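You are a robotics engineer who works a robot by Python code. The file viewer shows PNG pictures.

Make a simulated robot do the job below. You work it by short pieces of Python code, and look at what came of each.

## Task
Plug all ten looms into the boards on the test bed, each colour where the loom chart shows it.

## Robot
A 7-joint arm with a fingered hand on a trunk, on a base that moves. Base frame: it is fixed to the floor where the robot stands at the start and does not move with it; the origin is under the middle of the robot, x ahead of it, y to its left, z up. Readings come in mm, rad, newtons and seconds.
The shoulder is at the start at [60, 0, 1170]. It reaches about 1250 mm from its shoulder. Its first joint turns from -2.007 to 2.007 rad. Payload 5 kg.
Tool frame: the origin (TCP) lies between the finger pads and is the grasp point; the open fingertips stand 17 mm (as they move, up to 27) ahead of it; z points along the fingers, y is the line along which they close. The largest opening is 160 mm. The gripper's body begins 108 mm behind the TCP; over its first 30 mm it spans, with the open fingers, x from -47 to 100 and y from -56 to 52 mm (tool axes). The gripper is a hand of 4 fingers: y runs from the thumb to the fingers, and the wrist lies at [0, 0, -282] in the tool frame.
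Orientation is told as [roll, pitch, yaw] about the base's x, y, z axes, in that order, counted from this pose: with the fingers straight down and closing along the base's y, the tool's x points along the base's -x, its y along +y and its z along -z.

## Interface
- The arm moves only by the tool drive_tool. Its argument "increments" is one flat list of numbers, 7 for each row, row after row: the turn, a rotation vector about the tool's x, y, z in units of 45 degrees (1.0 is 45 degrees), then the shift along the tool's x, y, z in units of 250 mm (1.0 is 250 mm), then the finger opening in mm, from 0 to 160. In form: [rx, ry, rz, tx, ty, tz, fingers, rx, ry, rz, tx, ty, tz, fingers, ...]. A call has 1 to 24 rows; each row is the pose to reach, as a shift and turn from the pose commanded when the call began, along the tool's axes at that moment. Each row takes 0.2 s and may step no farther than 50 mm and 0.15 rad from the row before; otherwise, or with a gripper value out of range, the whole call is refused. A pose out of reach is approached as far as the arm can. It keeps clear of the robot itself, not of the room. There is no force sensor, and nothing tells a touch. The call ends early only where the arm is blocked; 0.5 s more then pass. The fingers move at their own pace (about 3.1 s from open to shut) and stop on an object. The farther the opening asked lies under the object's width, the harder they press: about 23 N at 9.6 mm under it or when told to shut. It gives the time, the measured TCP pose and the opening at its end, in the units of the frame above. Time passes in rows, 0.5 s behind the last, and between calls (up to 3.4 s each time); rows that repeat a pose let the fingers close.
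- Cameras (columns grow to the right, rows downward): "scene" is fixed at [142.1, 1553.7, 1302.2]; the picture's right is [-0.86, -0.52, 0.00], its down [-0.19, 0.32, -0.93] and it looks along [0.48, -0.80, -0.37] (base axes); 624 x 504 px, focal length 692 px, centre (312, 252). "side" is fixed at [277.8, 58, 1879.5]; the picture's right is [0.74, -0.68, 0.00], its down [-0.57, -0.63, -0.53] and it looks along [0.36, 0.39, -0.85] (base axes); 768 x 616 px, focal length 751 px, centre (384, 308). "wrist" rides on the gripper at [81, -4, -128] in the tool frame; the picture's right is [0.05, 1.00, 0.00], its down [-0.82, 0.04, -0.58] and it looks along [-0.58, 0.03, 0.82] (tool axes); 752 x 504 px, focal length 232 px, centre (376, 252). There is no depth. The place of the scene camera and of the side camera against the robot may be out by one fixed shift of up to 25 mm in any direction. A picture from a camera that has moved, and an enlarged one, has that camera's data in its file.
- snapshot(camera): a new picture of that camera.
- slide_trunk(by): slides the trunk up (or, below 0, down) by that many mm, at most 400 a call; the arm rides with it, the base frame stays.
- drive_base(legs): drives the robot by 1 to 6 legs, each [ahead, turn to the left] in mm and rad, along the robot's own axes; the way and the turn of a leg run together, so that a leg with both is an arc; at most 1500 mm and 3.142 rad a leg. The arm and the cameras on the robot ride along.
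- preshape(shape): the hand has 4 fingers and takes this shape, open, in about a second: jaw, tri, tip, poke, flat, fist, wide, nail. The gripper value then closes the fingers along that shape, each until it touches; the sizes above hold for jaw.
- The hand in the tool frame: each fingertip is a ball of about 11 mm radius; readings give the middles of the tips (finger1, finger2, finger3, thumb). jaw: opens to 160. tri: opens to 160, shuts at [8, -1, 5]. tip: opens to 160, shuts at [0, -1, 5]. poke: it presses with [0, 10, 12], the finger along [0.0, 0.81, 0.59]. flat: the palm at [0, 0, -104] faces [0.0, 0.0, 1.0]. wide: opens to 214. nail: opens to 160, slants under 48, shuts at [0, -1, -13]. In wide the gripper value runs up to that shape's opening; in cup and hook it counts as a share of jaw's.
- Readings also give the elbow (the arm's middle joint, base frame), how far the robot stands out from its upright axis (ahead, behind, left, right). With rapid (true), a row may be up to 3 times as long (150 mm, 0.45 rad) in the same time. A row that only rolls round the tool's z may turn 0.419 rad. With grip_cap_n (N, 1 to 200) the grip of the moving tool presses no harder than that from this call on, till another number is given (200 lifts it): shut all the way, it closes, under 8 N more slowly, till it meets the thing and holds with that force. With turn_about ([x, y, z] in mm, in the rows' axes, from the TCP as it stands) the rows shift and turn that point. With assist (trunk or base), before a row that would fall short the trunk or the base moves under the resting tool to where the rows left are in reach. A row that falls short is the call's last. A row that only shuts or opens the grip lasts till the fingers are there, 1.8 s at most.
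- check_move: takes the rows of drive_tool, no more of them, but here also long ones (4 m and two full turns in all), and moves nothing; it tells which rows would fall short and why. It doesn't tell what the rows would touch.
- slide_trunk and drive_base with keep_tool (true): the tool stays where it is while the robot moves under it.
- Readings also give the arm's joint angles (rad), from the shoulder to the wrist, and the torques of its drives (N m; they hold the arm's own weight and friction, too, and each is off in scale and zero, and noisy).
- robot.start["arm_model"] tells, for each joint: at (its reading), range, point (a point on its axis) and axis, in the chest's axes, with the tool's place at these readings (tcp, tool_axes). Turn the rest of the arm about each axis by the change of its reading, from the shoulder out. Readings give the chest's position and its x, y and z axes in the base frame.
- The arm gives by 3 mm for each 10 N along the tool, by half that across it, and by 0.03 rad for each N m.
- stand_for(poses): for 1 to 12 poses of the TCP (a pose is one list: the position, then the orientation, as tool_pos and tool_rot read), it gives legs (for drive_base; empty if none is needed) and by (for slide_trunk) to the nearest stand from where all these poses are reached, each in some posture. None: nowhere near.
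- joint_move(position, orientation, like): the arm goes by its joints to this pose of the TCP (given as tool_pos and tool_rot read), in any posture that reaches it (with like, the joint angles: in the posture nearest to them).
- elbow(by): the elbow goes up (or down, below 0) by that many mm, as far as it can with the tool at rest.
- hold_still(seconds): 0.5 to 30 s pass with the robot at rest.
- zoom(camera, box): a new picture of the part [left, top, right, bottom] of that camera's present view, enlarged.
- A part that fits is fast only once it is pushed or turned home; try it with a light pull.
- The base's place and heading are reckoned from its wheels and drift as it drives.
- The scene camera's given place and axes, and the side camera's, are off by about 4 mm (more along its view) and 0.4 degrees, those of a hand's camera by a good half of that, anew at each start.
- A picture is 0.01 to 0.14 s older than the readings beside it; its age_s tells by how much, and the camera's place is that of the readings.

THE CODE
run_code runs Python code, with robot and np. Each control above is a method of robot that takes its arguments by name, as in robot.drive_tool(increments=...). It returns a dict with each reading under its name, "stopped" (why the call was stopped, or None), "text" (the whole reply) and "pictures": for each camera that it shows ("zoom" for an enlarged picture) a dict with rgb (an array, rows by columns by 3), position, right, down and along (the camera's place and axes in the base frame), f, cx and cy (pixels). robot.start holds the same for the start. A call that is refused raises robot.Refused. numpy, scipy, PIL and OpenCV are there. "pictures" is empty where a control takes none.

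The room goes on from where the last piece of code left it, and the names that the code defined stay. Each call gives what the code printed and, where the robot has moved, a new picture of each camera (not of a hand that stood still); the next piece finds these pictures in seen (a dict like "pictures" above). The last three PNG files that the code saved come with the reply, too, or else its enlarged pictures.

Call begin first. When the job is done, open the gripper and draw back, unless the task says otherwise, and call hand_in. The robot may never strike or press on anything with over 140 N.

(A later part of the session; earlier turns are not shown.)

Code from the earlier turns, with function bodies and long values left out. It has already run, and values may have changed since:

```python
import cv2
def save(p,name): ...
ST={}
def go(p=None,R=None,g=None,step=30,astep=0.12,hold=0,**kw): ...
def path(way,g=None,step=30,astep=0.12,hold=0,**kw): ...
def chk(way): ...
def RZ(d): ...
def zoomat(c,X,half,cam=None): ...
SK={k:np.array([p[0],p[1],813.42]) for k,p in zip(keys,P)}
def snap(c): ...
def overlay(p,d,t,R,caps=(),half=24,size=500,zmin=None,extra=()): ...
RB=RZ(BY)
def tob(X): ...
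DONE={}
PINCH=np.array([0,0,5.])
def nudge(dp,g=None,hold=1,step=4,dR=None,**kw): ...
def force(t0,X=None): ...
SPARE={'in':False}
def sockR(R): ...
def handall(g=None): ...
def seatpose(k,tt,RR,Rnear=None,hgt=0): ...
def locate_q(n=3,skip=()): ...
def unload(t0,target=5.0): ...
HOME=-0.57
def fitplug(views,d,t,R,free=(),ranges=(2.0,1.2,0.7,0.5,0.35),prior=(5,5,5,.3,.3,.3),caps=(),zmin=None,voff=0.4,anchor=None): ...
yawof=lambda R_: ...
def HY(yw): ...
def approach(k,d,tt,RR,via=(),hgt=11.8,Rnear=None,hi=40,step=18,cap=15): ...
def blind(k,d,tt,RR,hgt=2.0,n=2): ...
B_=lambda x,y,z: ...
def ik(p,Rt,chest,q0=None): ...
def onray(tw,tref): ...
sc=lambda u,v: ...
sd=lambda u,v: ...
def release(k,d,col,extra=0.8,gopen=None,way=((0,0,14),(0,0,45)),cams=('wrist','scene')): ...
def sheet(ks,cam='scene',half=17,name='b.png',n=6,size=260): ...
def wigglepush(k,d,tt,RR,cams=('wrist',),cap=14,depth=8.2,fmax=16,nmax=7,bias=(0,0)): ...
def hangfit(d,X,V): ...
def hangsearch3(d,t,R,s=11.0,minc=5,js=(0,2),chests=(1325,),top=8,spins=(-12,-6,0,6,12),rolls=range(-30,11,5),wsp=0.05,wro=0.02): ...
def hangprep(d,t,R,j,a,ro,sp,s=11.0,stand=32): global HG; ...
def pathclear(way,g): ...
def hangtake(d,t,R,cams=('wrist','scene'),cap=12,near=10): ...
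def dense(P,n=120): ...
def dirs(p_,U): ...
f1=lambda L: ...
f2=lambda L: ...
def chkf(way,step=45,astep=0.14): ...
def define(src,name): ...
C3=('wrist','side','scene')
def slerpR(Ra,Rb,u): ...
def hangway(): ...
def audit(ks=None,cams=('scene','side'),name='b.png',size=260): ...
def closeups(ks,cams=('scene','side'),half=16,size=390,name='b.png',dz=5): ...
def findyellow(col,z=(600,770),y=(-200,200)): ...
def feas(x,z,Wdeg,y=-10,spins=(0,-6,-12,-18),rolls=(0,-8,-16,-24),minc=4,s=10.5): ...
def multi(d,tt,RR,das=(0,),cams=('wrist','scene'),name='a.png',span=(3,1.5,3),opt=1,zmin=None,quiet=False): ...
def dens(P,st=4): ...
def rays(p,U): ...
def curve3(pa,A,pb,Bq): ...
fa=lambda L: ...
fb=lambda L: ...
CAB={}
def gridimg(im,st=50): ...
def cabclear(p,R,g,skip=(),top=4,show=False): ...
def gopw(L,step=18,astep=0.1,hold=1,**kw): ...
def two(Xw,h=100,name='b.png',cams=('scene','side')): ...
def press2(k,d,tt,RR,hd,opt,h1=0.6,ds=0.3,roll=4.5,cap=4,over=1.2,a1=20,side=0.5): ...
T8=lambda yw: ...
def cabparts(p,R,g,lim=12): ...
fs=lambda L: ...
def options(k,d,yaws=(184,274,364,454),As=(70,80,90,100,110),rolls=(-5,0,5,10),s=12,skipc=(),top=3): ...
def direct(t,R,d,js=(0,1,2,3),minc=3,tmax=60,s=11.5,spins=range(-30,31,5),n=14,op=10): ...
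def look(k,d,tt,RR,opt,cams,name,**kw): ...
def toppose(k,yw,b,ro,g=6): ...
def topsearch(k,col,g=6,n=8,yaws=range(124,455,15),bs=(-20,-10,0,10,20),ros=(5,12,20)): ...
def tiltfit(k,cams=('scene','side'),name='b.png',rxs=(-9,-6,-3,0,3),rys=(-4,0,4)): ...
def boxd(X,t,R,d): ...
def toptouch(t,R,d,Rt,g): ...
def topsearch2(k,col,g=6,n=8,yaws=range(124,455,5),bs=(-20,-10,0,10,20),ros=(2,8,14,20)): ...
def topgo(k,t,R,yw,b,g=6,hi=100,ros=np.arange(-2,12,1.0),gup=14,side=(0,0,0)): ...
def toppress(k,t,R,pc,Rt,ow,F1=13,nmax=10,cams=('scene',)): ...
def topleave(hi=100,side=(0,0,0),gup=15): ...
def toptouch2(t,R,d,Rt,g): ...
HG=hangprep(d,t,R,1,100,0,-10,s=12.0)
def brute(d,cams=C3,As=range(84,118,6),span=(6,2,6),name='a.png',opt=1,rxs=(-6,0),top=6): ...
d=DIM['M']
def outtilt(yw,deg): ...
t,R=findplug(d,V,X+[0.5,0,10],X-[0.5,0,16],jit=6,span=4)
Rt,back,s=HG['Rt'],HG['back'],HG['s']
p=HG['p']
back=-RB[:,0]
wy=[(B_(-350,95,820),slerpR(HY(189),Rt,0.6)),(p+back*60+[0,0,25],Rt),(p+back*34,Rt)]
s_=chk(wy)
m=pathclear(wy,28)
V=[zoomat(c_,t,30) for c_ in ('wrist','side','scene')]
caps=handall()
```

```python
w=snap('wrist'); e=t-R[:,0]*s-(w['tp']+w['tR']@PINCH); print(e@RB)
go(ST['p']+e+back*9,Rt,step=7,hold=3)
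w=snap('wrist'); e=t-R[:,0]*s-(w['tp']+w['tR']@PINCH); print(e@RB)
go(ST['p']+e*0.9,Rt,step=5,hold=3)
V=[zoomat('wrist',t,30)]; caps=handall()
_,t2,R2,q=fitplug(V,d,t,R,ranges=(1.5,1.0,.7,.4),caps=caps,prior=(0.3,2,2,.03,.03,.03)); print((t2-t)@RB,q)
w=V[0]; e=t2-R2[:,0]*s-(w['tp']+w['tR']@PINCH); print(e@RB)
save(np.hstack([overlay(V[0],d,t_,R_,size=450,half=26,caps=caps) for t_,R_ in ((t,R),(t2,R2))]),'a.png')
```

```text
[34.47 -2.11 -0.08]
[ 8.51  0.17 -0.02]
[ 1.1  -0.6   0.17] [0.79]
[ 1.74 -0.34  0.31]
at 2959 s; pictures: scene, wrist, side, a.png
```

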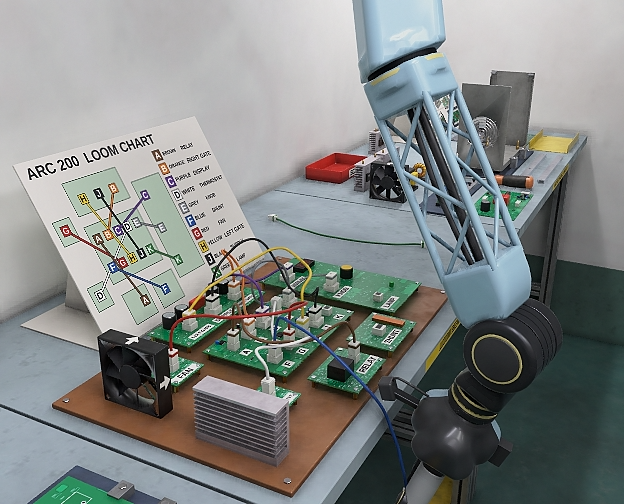

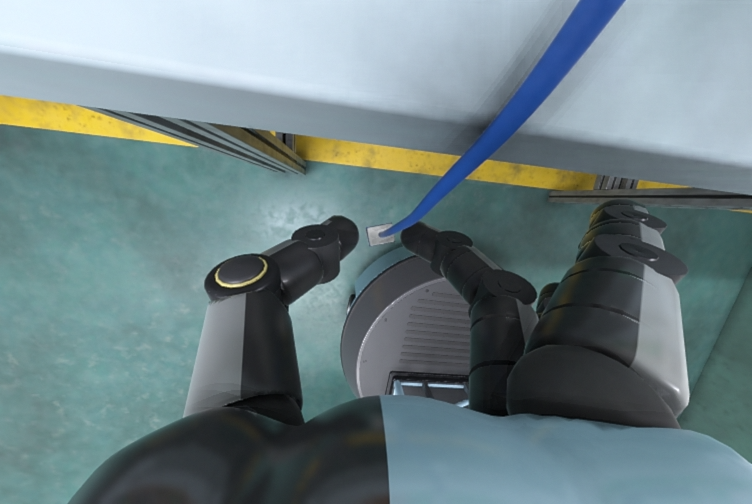

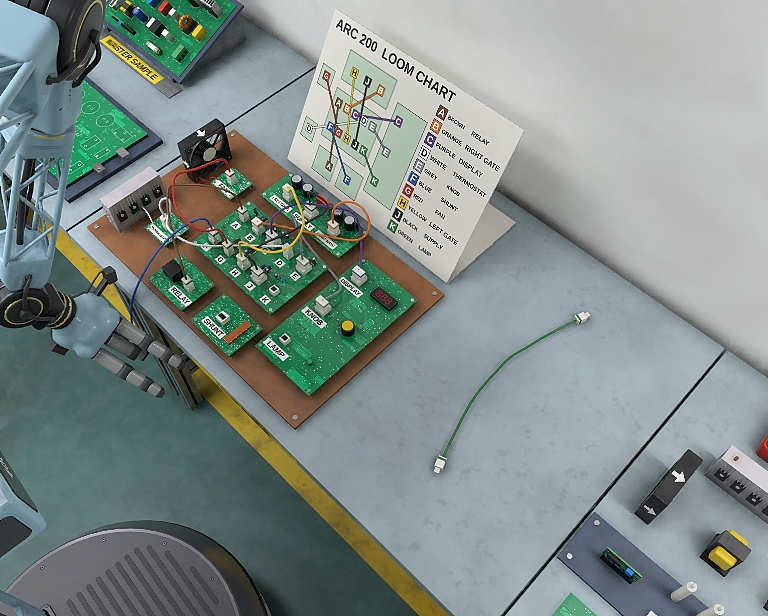

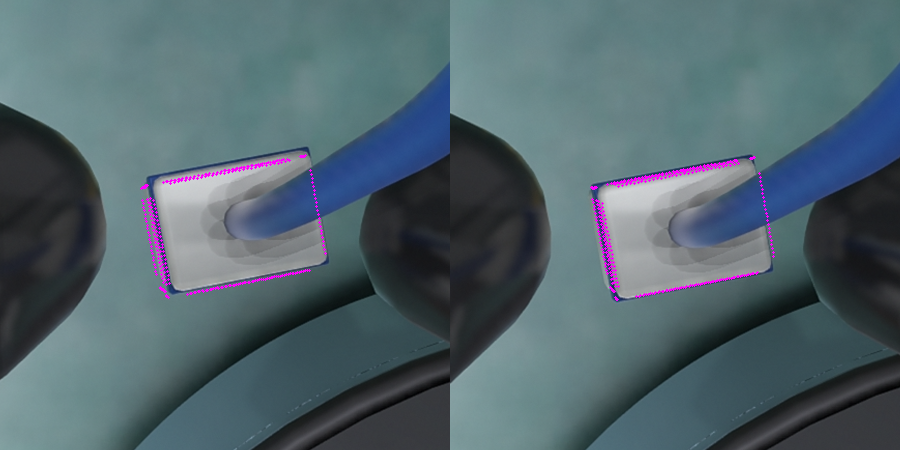

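```python
go(ST['p']+e*0.8,Rt,step=5,hold=2)
nudge([0,0,0],g=0,hold=8,grip_cap_n=12); SPARE['in']=True; print('closed',ST['r']['grip_width'])
pA=zoomat('wrist',t,26)
nudge(RB@[-14,-4,32],step=8,hold=2); print(ST['r']['grip_width'])
dd=d
tt,RR=brute(d,cams=('wrist','scene'),As=range(50,76,5),span=(4,2,4),rxs=(-8,-2),name='a.png')
```

```text
closed 12.5
12.5
[np.float64(0.78), np.float64(0.76), np.float64(0.72), np.float64(0.65), np.float64(0.65), np.float64(0.63)]
bed [-292.87   95.7   692.85] n [-0.24 -0.06 -0.97] [0.9, 1.0] a=54.5 pinch [-9.89  1.91 -0.17] y [-0.06  0.99  0.12] OF [array([1.1, 0.3, 0.7]), array([-0., -0., -0.])]
at 2964 s; pictures: scene, wrist, side, a.png
```

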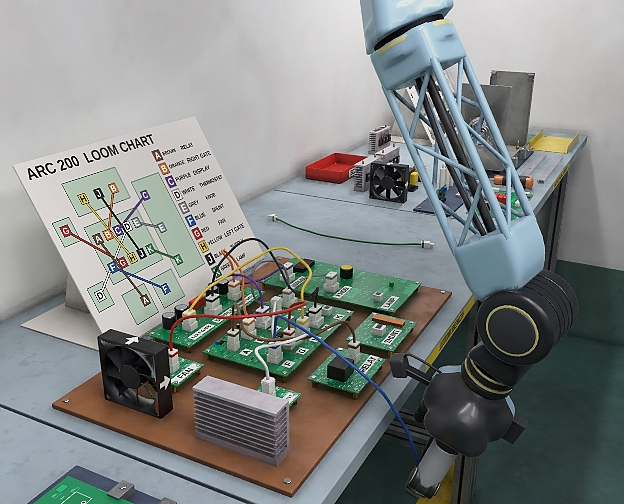

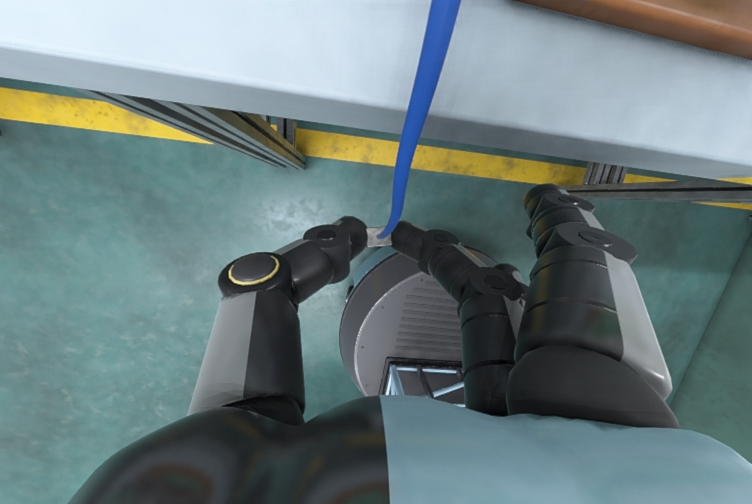

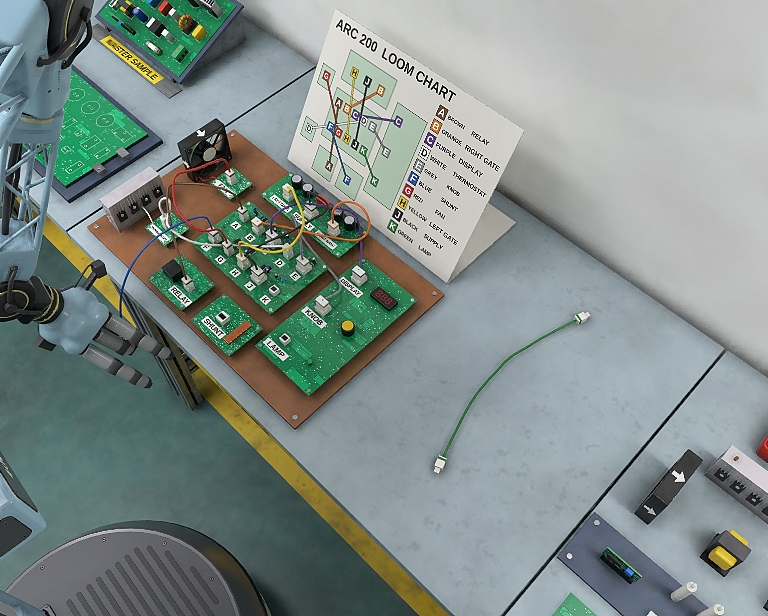

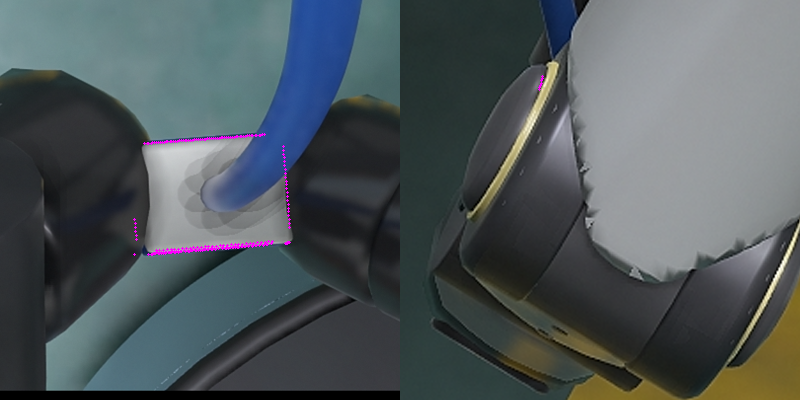

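```python
Ra=outtilt(187,24); 
wy=[(B_(-305,88,770),Ra),(B_(-298,55,850),Ra)]
s_=chk(wy); m=pathclear(wy,12); print(s_[:230],m); assert s_.startswith('every') and m[0]>3
path(wy,step=16,astep=0.1,hold=1); print(ST['r']['grip_width'],ST['q'])
pe,Re=seatpose('SHUNT',tt,RR,Rnear=outtilt(184,30),hgt=11.8); print(tob(pe),yawof(Re),(Re[:,2]@RB).round(2))
wy=[(B_(-275,-20,880),outtilt(185,28)),(B_(-215,-58,875),Re),(pe+[0,0,30],Re),(pe,Re),(pe-[0,0,13],Re)]
print(chk(wy)[:300])
```

```text
every row is in reach
fingertips at the last pose, as now bent (base frame): [[420.0, 750.0, 865.0], [386.0, 827.0, 845.0], [366.0, 744.0, 840.0], [381.0, 861.0, 845.0]] (6.6, 'table', 'sp30')
12.4 [-0.5   1.12  0.45  2.44  0.84 -0.97  1.38]
[-166.61  -61.3   839.17] 178.88542385701453 [ 0.57 -0.12 -0.81]
would fall short: row 1 (row 1: joint 4 at its end (1 is at the shoulder); short by 6.0 mm and 0.0 rad; another posture of the arm reaches the last pose; with assist the robot looks for a place from which the rows are in reach)
fingertips at the last pose, as now bent (base frame): [[542.0, 637.0, 8
at 2967 s; pictures: scene, wrist, side
```

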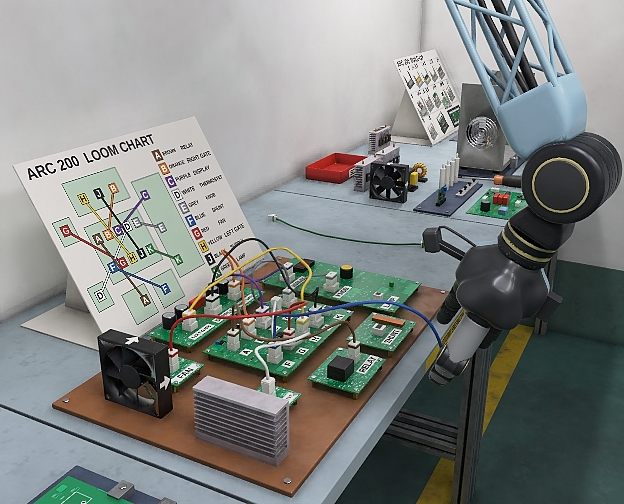

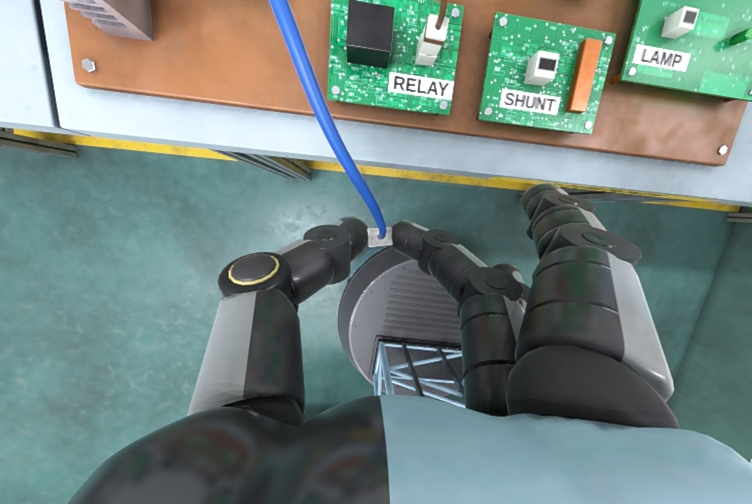

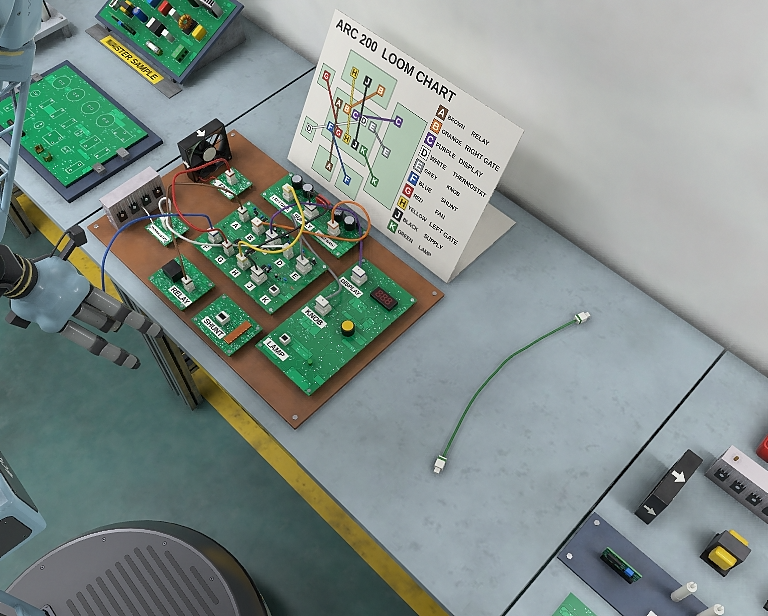

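```python
wy=[(B_(-262,0,878),outtilt(186,20)),(B_(-205,-58,868),outtilt(182,30))]
s_=chk(wy); m=pathclear(wy,12); print(s_[:230],m); assert s_.startswith('every') and m[0]>3
path(wy,step=14,astep=0.08,hold=2); print(ST['r']['grip_width'],ST['q'])
tt,RR=brute(d,cams=C3,As=range(40,76,5),span=(4,2,4),rxs=(-8,-2),name='a.png')
```

```text
every row is in reach
fingertips at the last pose, as now bent (base frame): [[512.0, 639.0, 881.0], [485.0, 718.0, 863.0], [460.0, 638.0, 851.0], [484.0, 753.0, 864.0]] (45.5, 'shb', 'tnail')
12.4 [-0.22  1.07  0.33  2.5   0.54 -1.01  1.42]
[np.float64(0.52), np.float64(0.48), np.float64(0.47), np.float64(0.46), np.float64(0.45), np.float64(0.45)]
bed [-203.25  -56.72  852.05] n [-0.04  0.01 -1.  ] [0.64, 0.02, 1.0] a=57.7 pinch [-9.94  0.94  0.1 ] y [-0.03  0.99  0.12] OF [array([ 0.1, -0.1,  1.2]), array([ 0., -0., -0.]), array([-0.,  0., -0.])]
at 2970 s; pictures: scene, wrist, side, a.png
```

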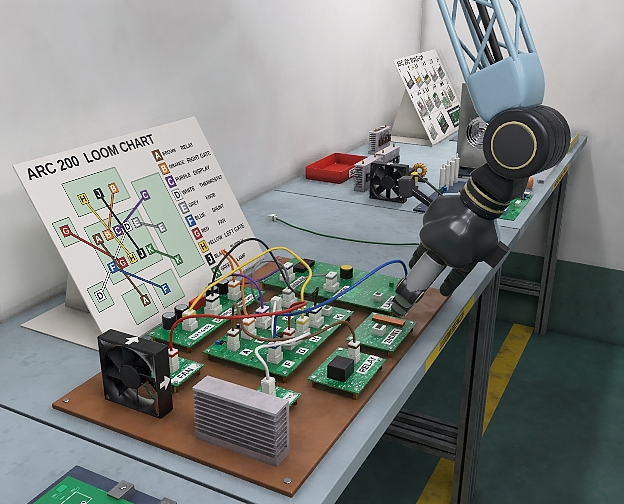

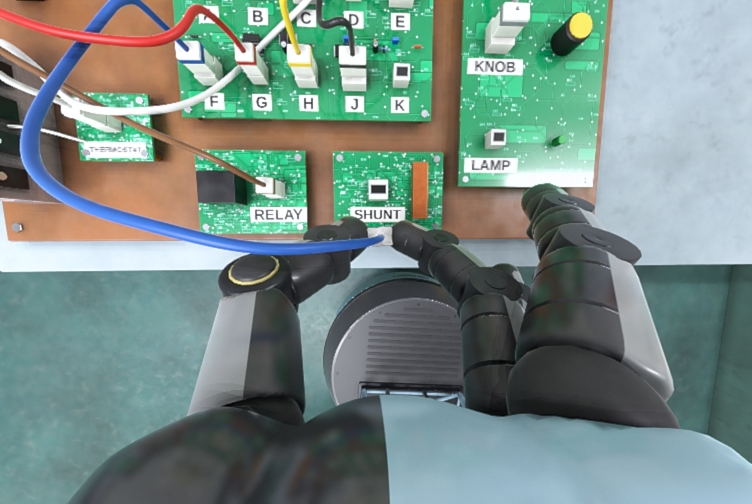

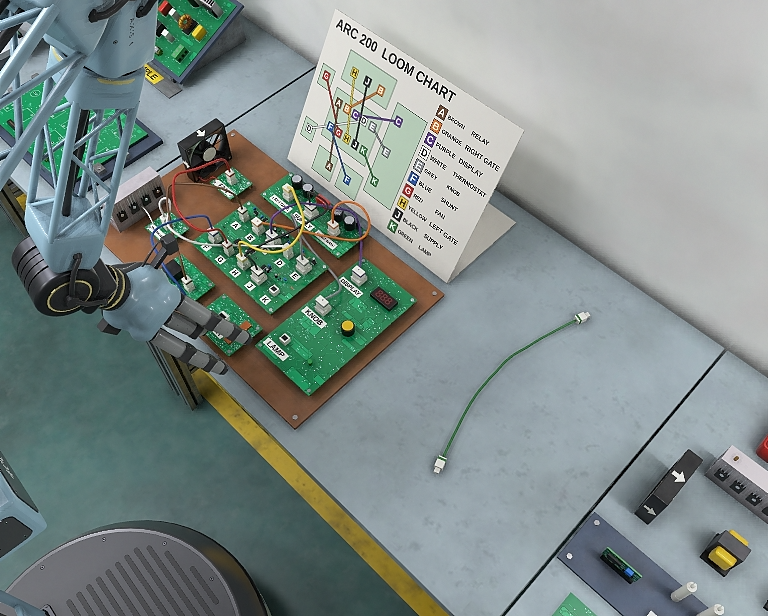

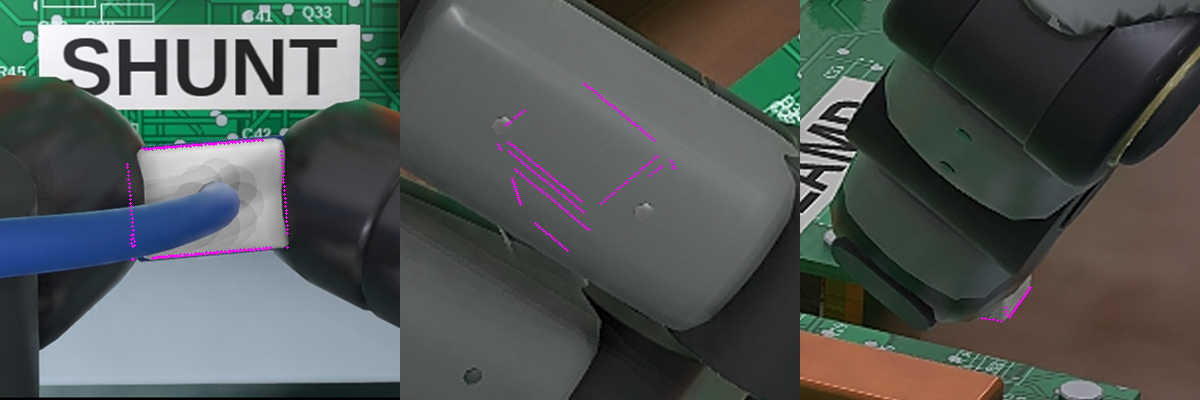

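```python
R_0=ST['R'].copy(); c=ST['p']+R_0@PINCH
Rs=RZ(-38)@R_0
wy=[(c+[0,0,6]-Rs@PINCH,Rs)]
s_=chk(wy); m=pathclear(wy,12); print(s_[:230],m); assert s_.startswith('every') and m[0]>3
path(wy,step=14,astep=0.1,hold=3); print(ST['r']['grip_width'],ST['q'])
tt,RR=brute(d,cams=('wrist','scene'),As=range(45,71,5),span=(4,2,3),rxs=(-8,-2),name='a.png')
```

```text
every row is in reach
fingertips at the last pose, as now bent (base frame): [[447.0, 642.0, 887.0], [475.0, 721.0, 869.0], [406.0, 674.0, 857.0], [496.0, 749.0, 870.0]] (44.7, 'sSHUNT', 'tnail')
12.1 [-0.26  1.06  0.47  2.35  1.18 -0.97  1.58]
[np.float64(0.76), np.float64(0.7), np.float64(0.67), np.float64(0.64), np.float64(0.58), np.float64(0.58)]
bed [-202.3   -57.42  857.05] n [ 0.04  0.03 -1.  ] [0.71, 0.94] a=61.0 pinch [-11.6    0.88   0.48] y [-0.08  0.99  0.12] OF [array([ 0.2, -0.2,  0.9]), array([-0.,  0., -0.])]
at 2972 s; pictures: scene, wrist, side, a.png
```

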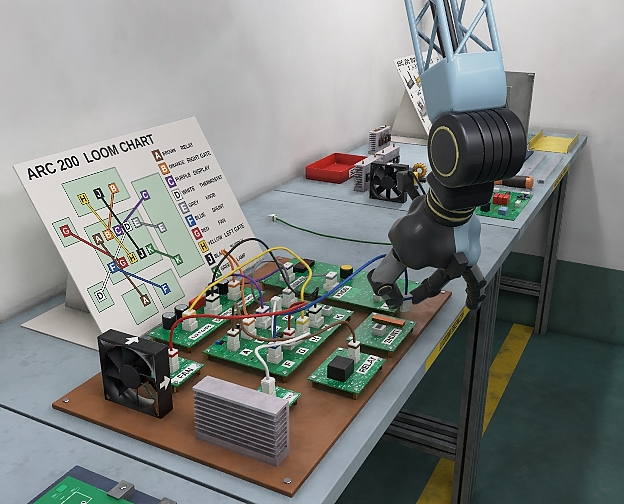

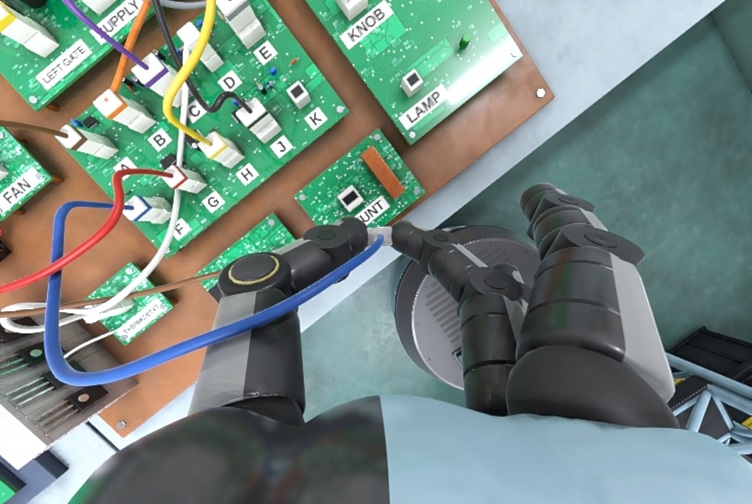

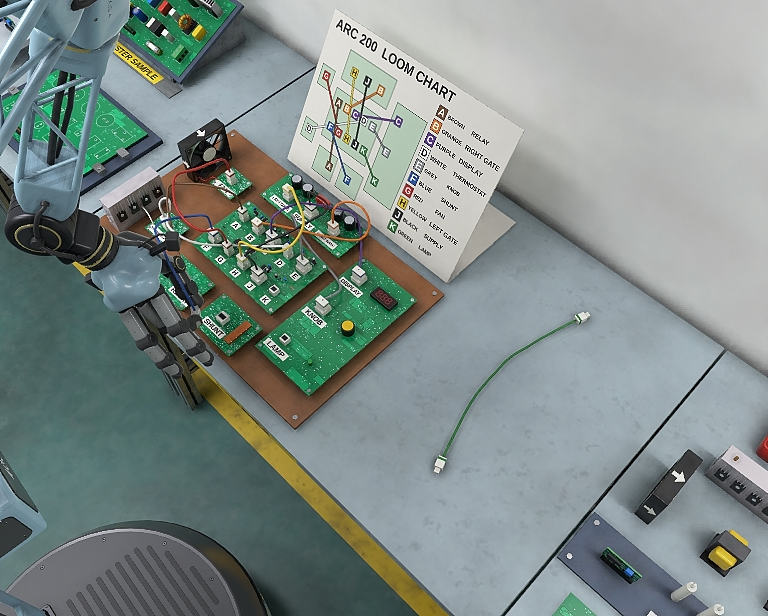

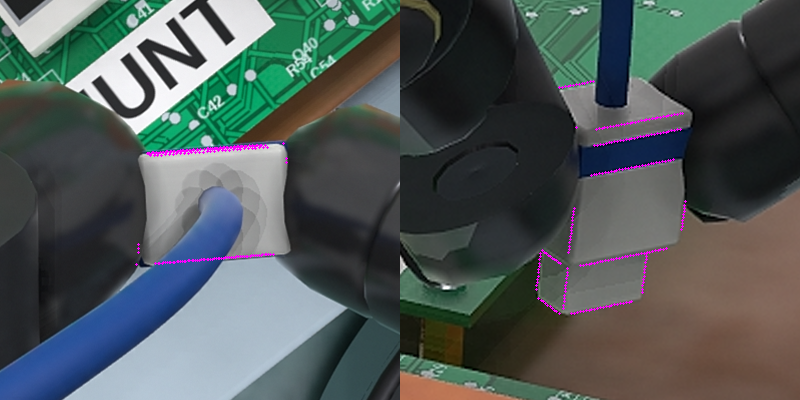

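```python
k='SHUNT'
approach(k,d,tt,RR,Rnear=R_0,hgt=12.0,hi=24,cap=14)
print(ST['q'])
e=blind(k,d,tt,RR,hgt=2.2)
tt2,RR2,e2,rv2=look(k,d,tt,RR,1,('wrist','scene'),'a.png',span=(1.5,1,1.5),das=(-4,0,4))
```

```text
seat clear [(5.2, 'shb', 'tnail'), (10.7, 'shunt', 'ftip'), (13.4, 'shunt', 'fnail'), (16.6, 'bed', 'spn-30')]
[-0.23  1.1   0.33  2.37  0.68 -0.93  1.33]
blind True [-1.1   0.14  4.34] [ 0.1 -0.1 -0.5]
blind True [ 0.71 -0.03  1.96] [ 0.1 -0.1 -0.5]
blind True [-0.98 -0.19  3.7 ] [ 0.1 -0.1 -0.4]
nose [-0.98  0.79  2.94] turn [ 0.1 -0.1 -0.7] [0.61, 0.85] a 61 s 12.3 h 0.5 g 12.0 fix 1
at 2976 s; pictures: scene, wrist, side, a.png
```

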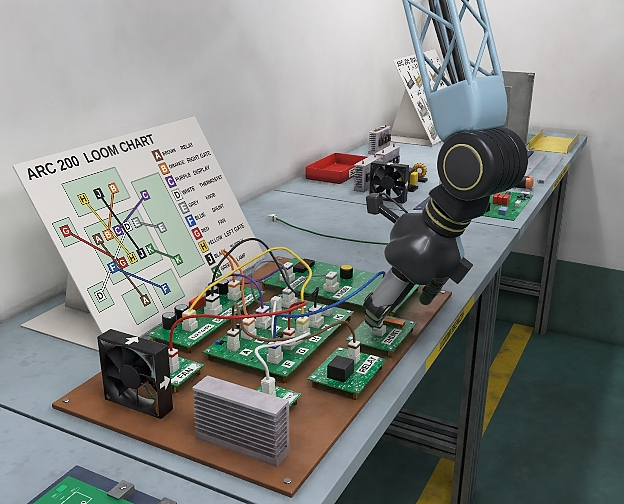

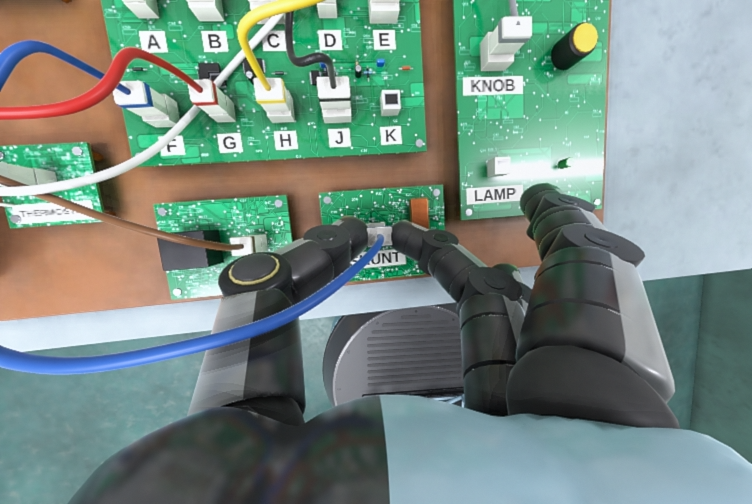

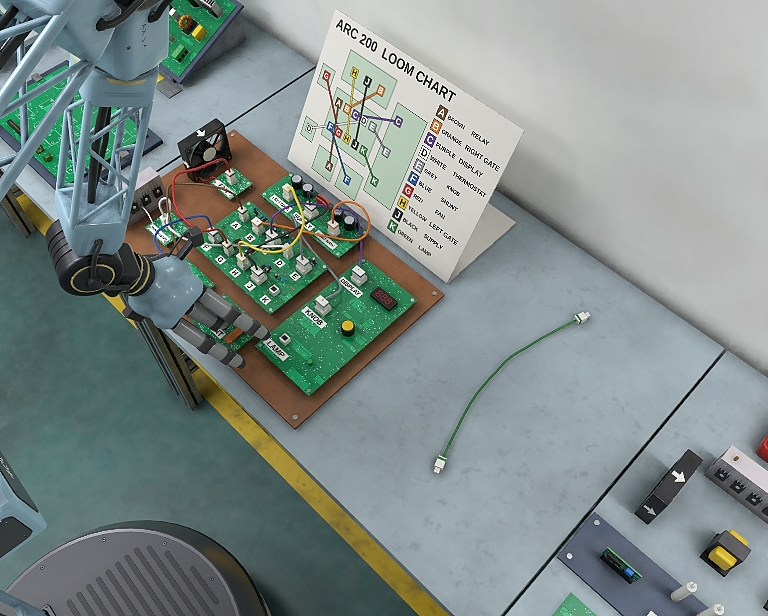

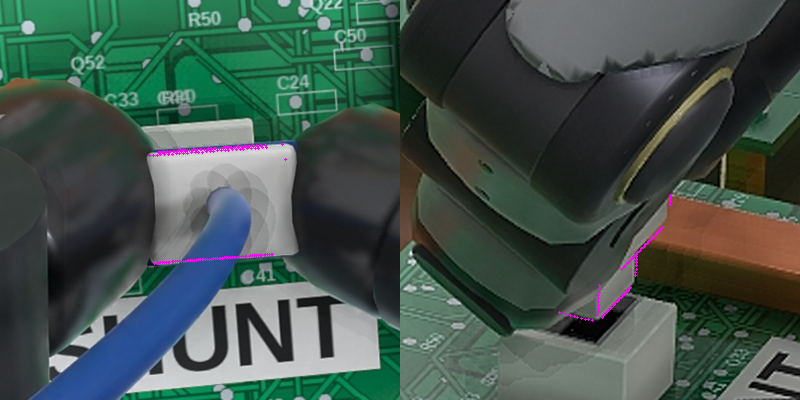

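```python
tt,RR,e=tt2,RR2,e2
for i in range(4):
    if np.abs(e[:2]).max()<0.4 and abs(e[2]-1.8)<1.0: break
    nudge(RB@(-(e-[0,0,1.8])*0.55),step=2,hold=2)
    tt,RR,e,rv=look(k,d,tt,RR,1,('wrist','scene'),'a.png',span=(1,1,1),das=(0,))
```

```text
nose [-0.87 -0.09  1.67] turn [ 0.5  0.4 -0.8] [0.48, 0.86] a 60 s 12.4 h 0.5 g 12.0 fix 1
nose [ 1.01 -1.65  1.8 ] turn [ 0.1  0.5 -0.9] [0.54, 0.87] a 60 s 12.1 h 0.5 g 12.0 fix 1
nose [-0.42 -0.89  1.79] turn [ 0.5  0.6 -0.9] [0.52, 0.81] a 60 s 11.9 h 0.5 g 12.0 fix 1
nose [ 0.48 -0.02  1.75] turn [ 0.8  0.4 -1. ] [0.52, 0.84] a 60 s 12.3 h 0.5 g 12.0 fix 1
at 2979 s; pictures: scene, wrist, side, a.png
```

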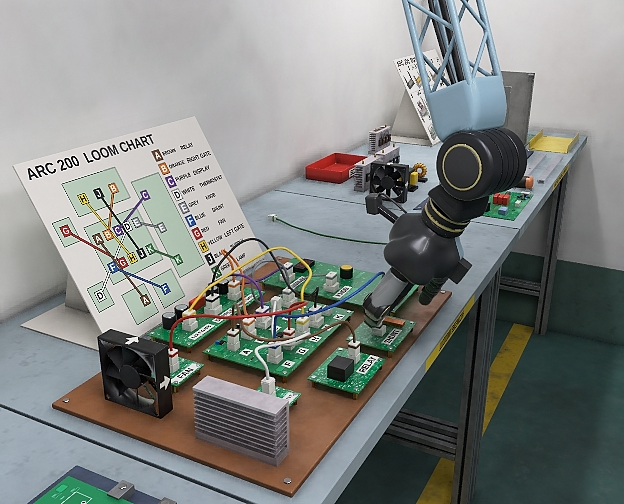

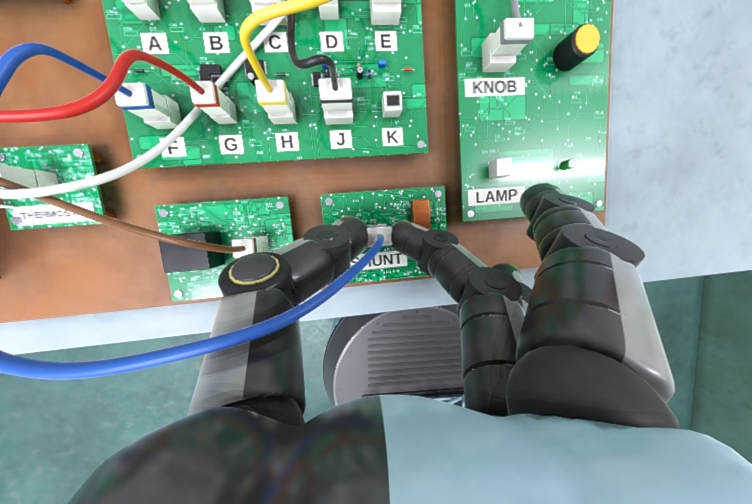

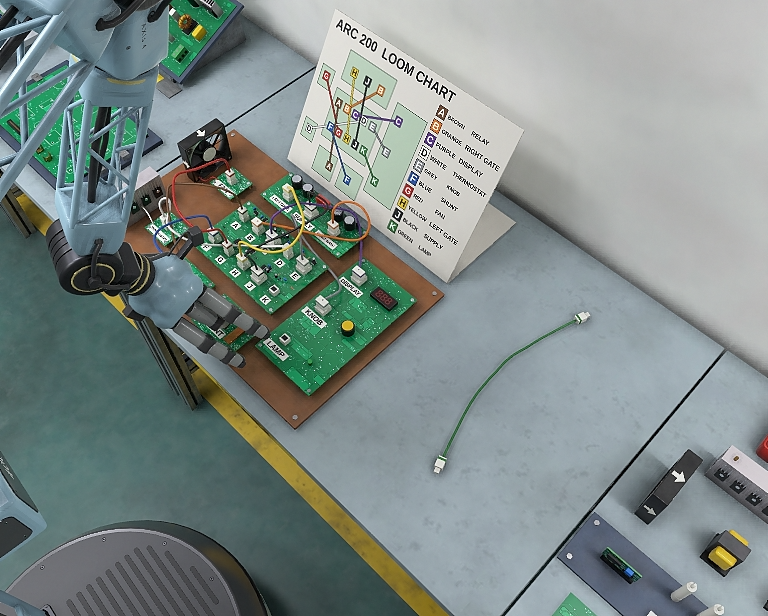

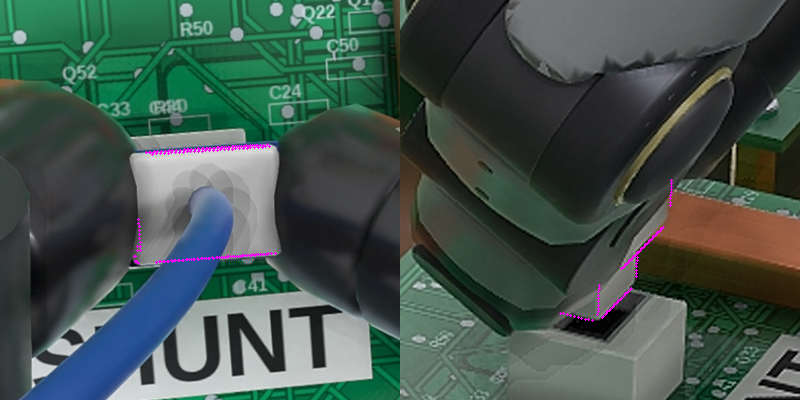

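```python
tt,RR,e=wigglepush(k,d,tt,RR,cams=('wrist','scene'),cap=17,depth=8.2,fmax=13,nmax=6)
```

```text
blind True [ 0.48 -0.03  1.76] [ 0.8  0.4 -1. ]
nose [ 0.09  0.01 -1.96] turn [ 0.4  0.3 -0.9] [0.56, 0.85] a 60 s 11.7 h 0.3 g 12.4 fix 1
   F [ 0. -0.  4.]
nose [-0.28  0.63 -0.88] turn [-1.1 -0.1 -0.6] [0.8, 0] a 61 s 8.4 h 0.2 g 12.5 fix 1
   F [ 0. -0.  7.]
at 2981 s; pictures: scene, wrist, side, a.png
```

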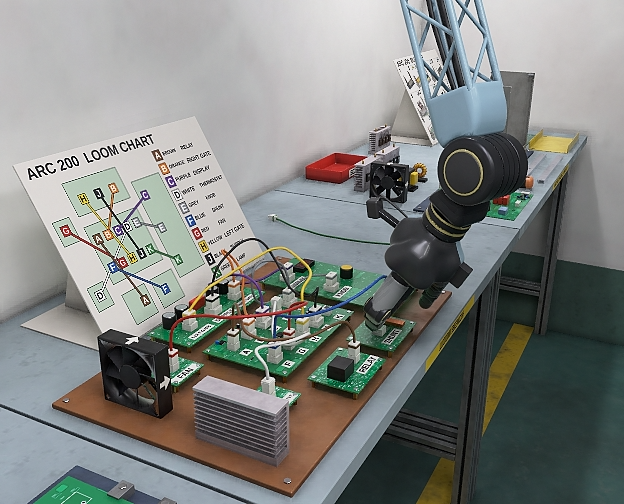

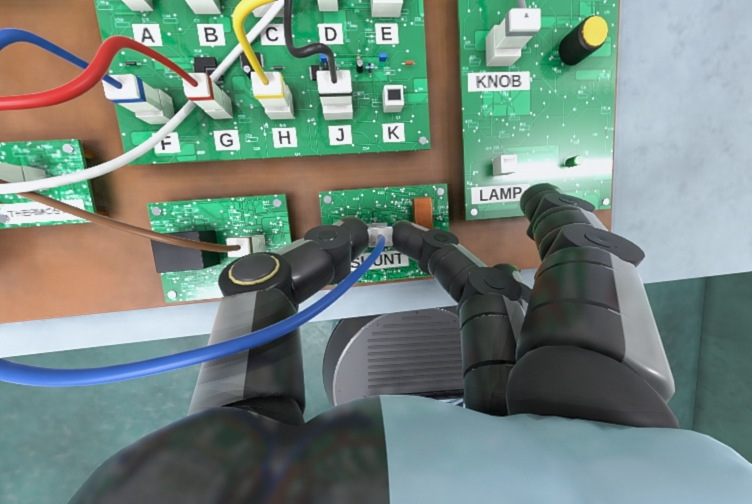

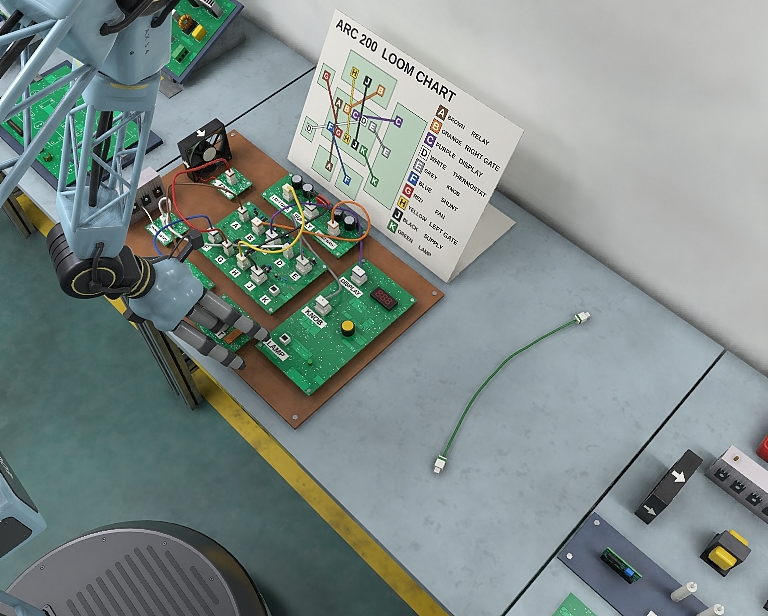

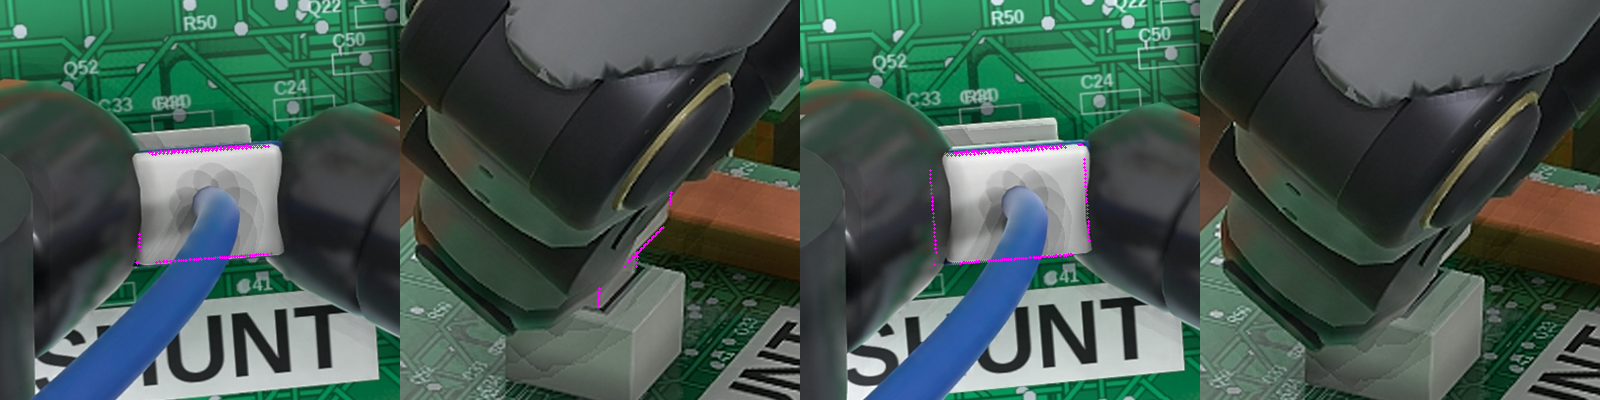

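```python
tt,RR=tt2-RR2[:,0]*0.5,RR2
t0=ST['t0']; ims=[]
def depthnow():
    locate_q(3,skip=(k,)); w=snap('wrist'); t_=w['tp']+w['tR']@tt; R_=w['tR']@RR
    return (t_+R_[:,0]*d['l']-SK[k])@RB
print(depthnow(),force(t0)@RB)
for i in range(4):
    nudge([0,0,-2.4],step=2,hold=2,grip_cap_n=19)
    e=depthnow(); F=force(t0)@RB; print(e,F.round(0),ST['r']['grip_width'])
    ims.append(cv2.resize(zoomat('scene',SK[k]+[0,0,4],16)['rgb'],(496,400)))
    if F[2]>14: break
save(np.hstack(ims),'a.png')
```

```text
[ 0.04  1.5  -4.31] [ 0.43 -0.1   6.57]
[-0.04  1.8  -4.92] [ 0. -1.  9.] 12.5
[-0.47  1.94 -6.97] [ 1. -1.  7.] 12.5
[-0.05  2.   -9.01] [ 2. -1.  9.] 12.6
[ 0.    1.95 -9.58] [ 2. -1. 15.] 12.4
at 2984 s; pictures: scene, wrist, side, a.png
```

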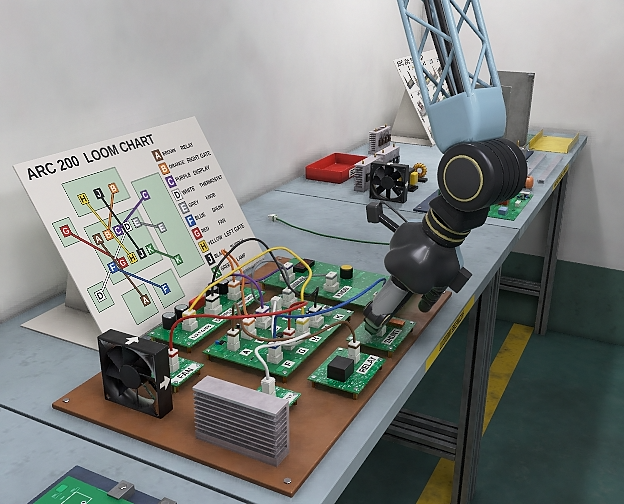

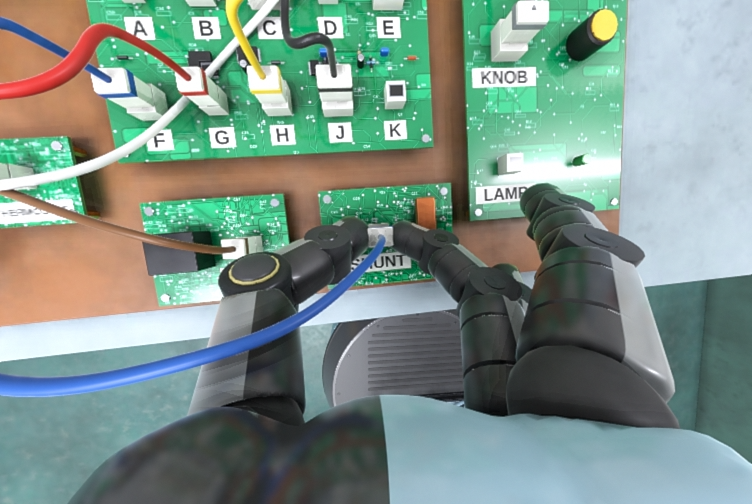

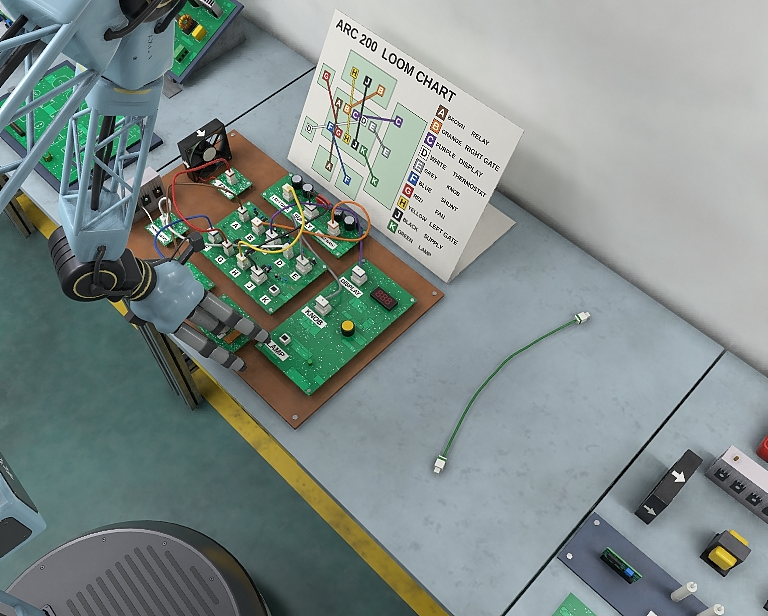

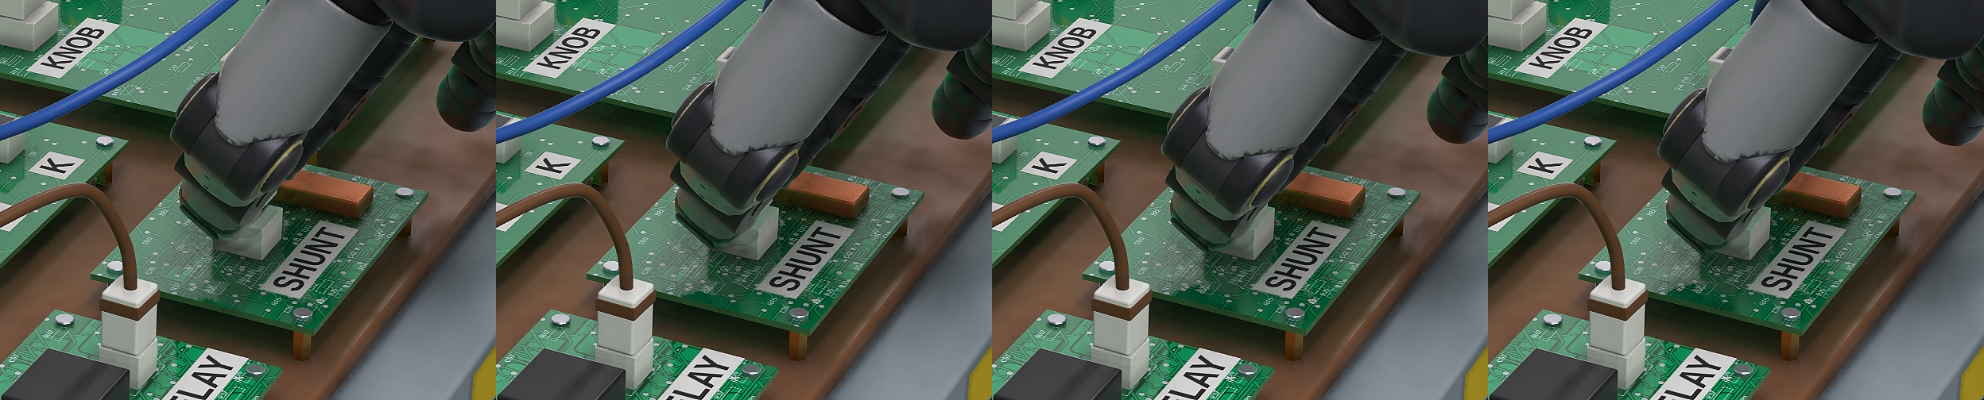

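```python
ST['plug']=(SK[k]+[0,0,HOME],sockR(ST['R']@RR))
print('unload',unload(ST['t0'],target=3).round(0))
nudge([0,0,0],g=d['W']+8,hold=3,grip_cap_n=200); SPARE['in']=False; P0=ST['p'].copy(); Rr=ST['R']
wy=[(P0+RB@np.array(w_,float),Rr) for w_ in ((-4,0,4),(-22,0,14),(-55,0,26))]
print(chk(wy)[:200],pathclear(wy,25))
path(wy[:1],step=3); path(wy[1:],step=8,hold=2)
DONE[k]='blue'
```

```text
unload [ 1. -1.  3.]
every row is in reach
fingertips at the last pose, as now bent (base frame): [[478.0, 609.0, 891.0], [468.0, 709.0, 851.0], [426.0, 611.0, 861.0], [470.0, 756.0, 849.0]] (7.8, 'shb', 'tnail')
at 2990 s; pictures: scene, wrist, side
```

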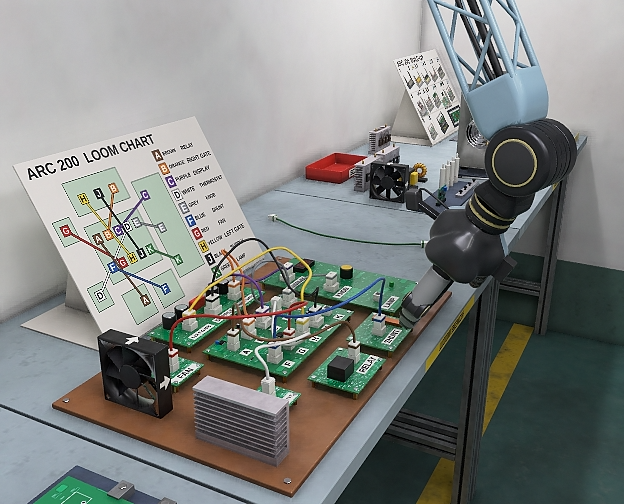

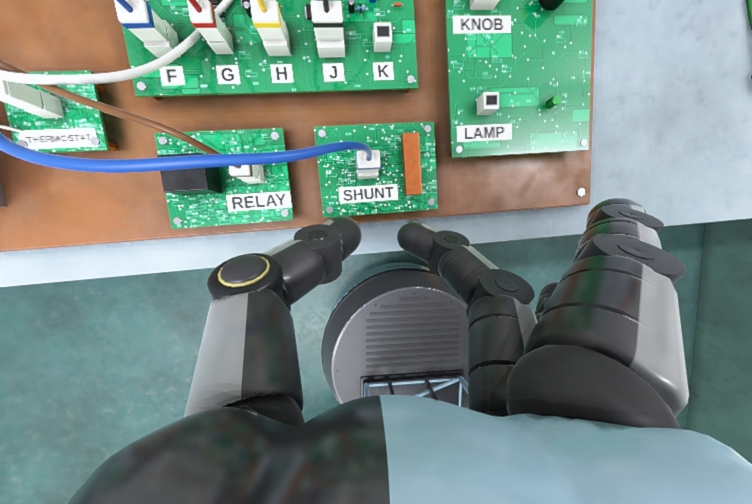

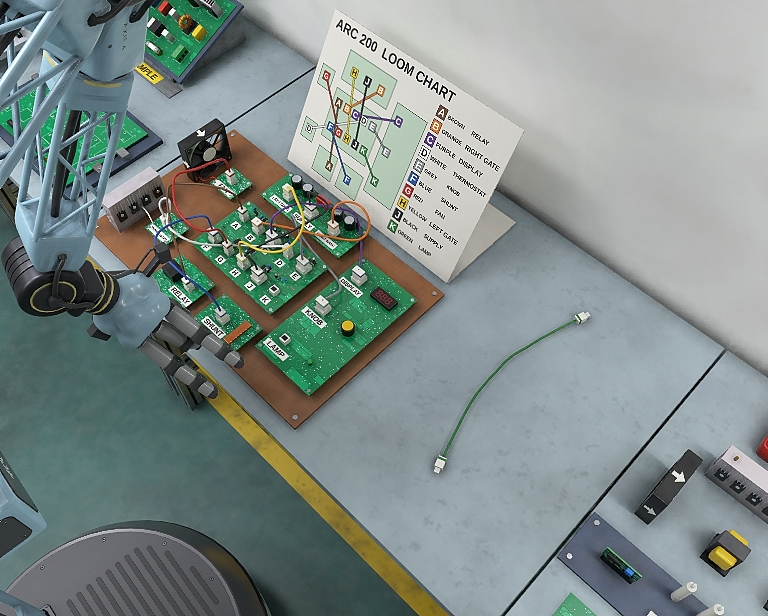

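```python
audit(['SHUNT','RELAY','F','G','THERMO','A'],('side','scene'))
```

```text
SHUNT    blue    [-0.09  0.34 -0.38] [ 0.1 -0.  -0.9] [0.71, 0.81]
RELAY    brown   [-0.28  0.15 -0.36] [-0.   0.3 -2.8] [0.76, 0.87]
F        blue    [-0.06  0.06 -0.3 ] [-0.1 -0.2  0.9] [0.73, 0.72]
G        red     [-0.03  0.03 -0.25] [ 0.  -0.2  0.3] [0.91, 0.78]
THERMO   white   [-0.07  0.17  0.15] [-0.6  1.4 -1.6] [0.51, 0.89]
A        brown   [-0.12 -0.01 -0.21] [-0.1 -1.4  2.4] [0.93, 0.94]
at 2990 s; pictures: b.png
```

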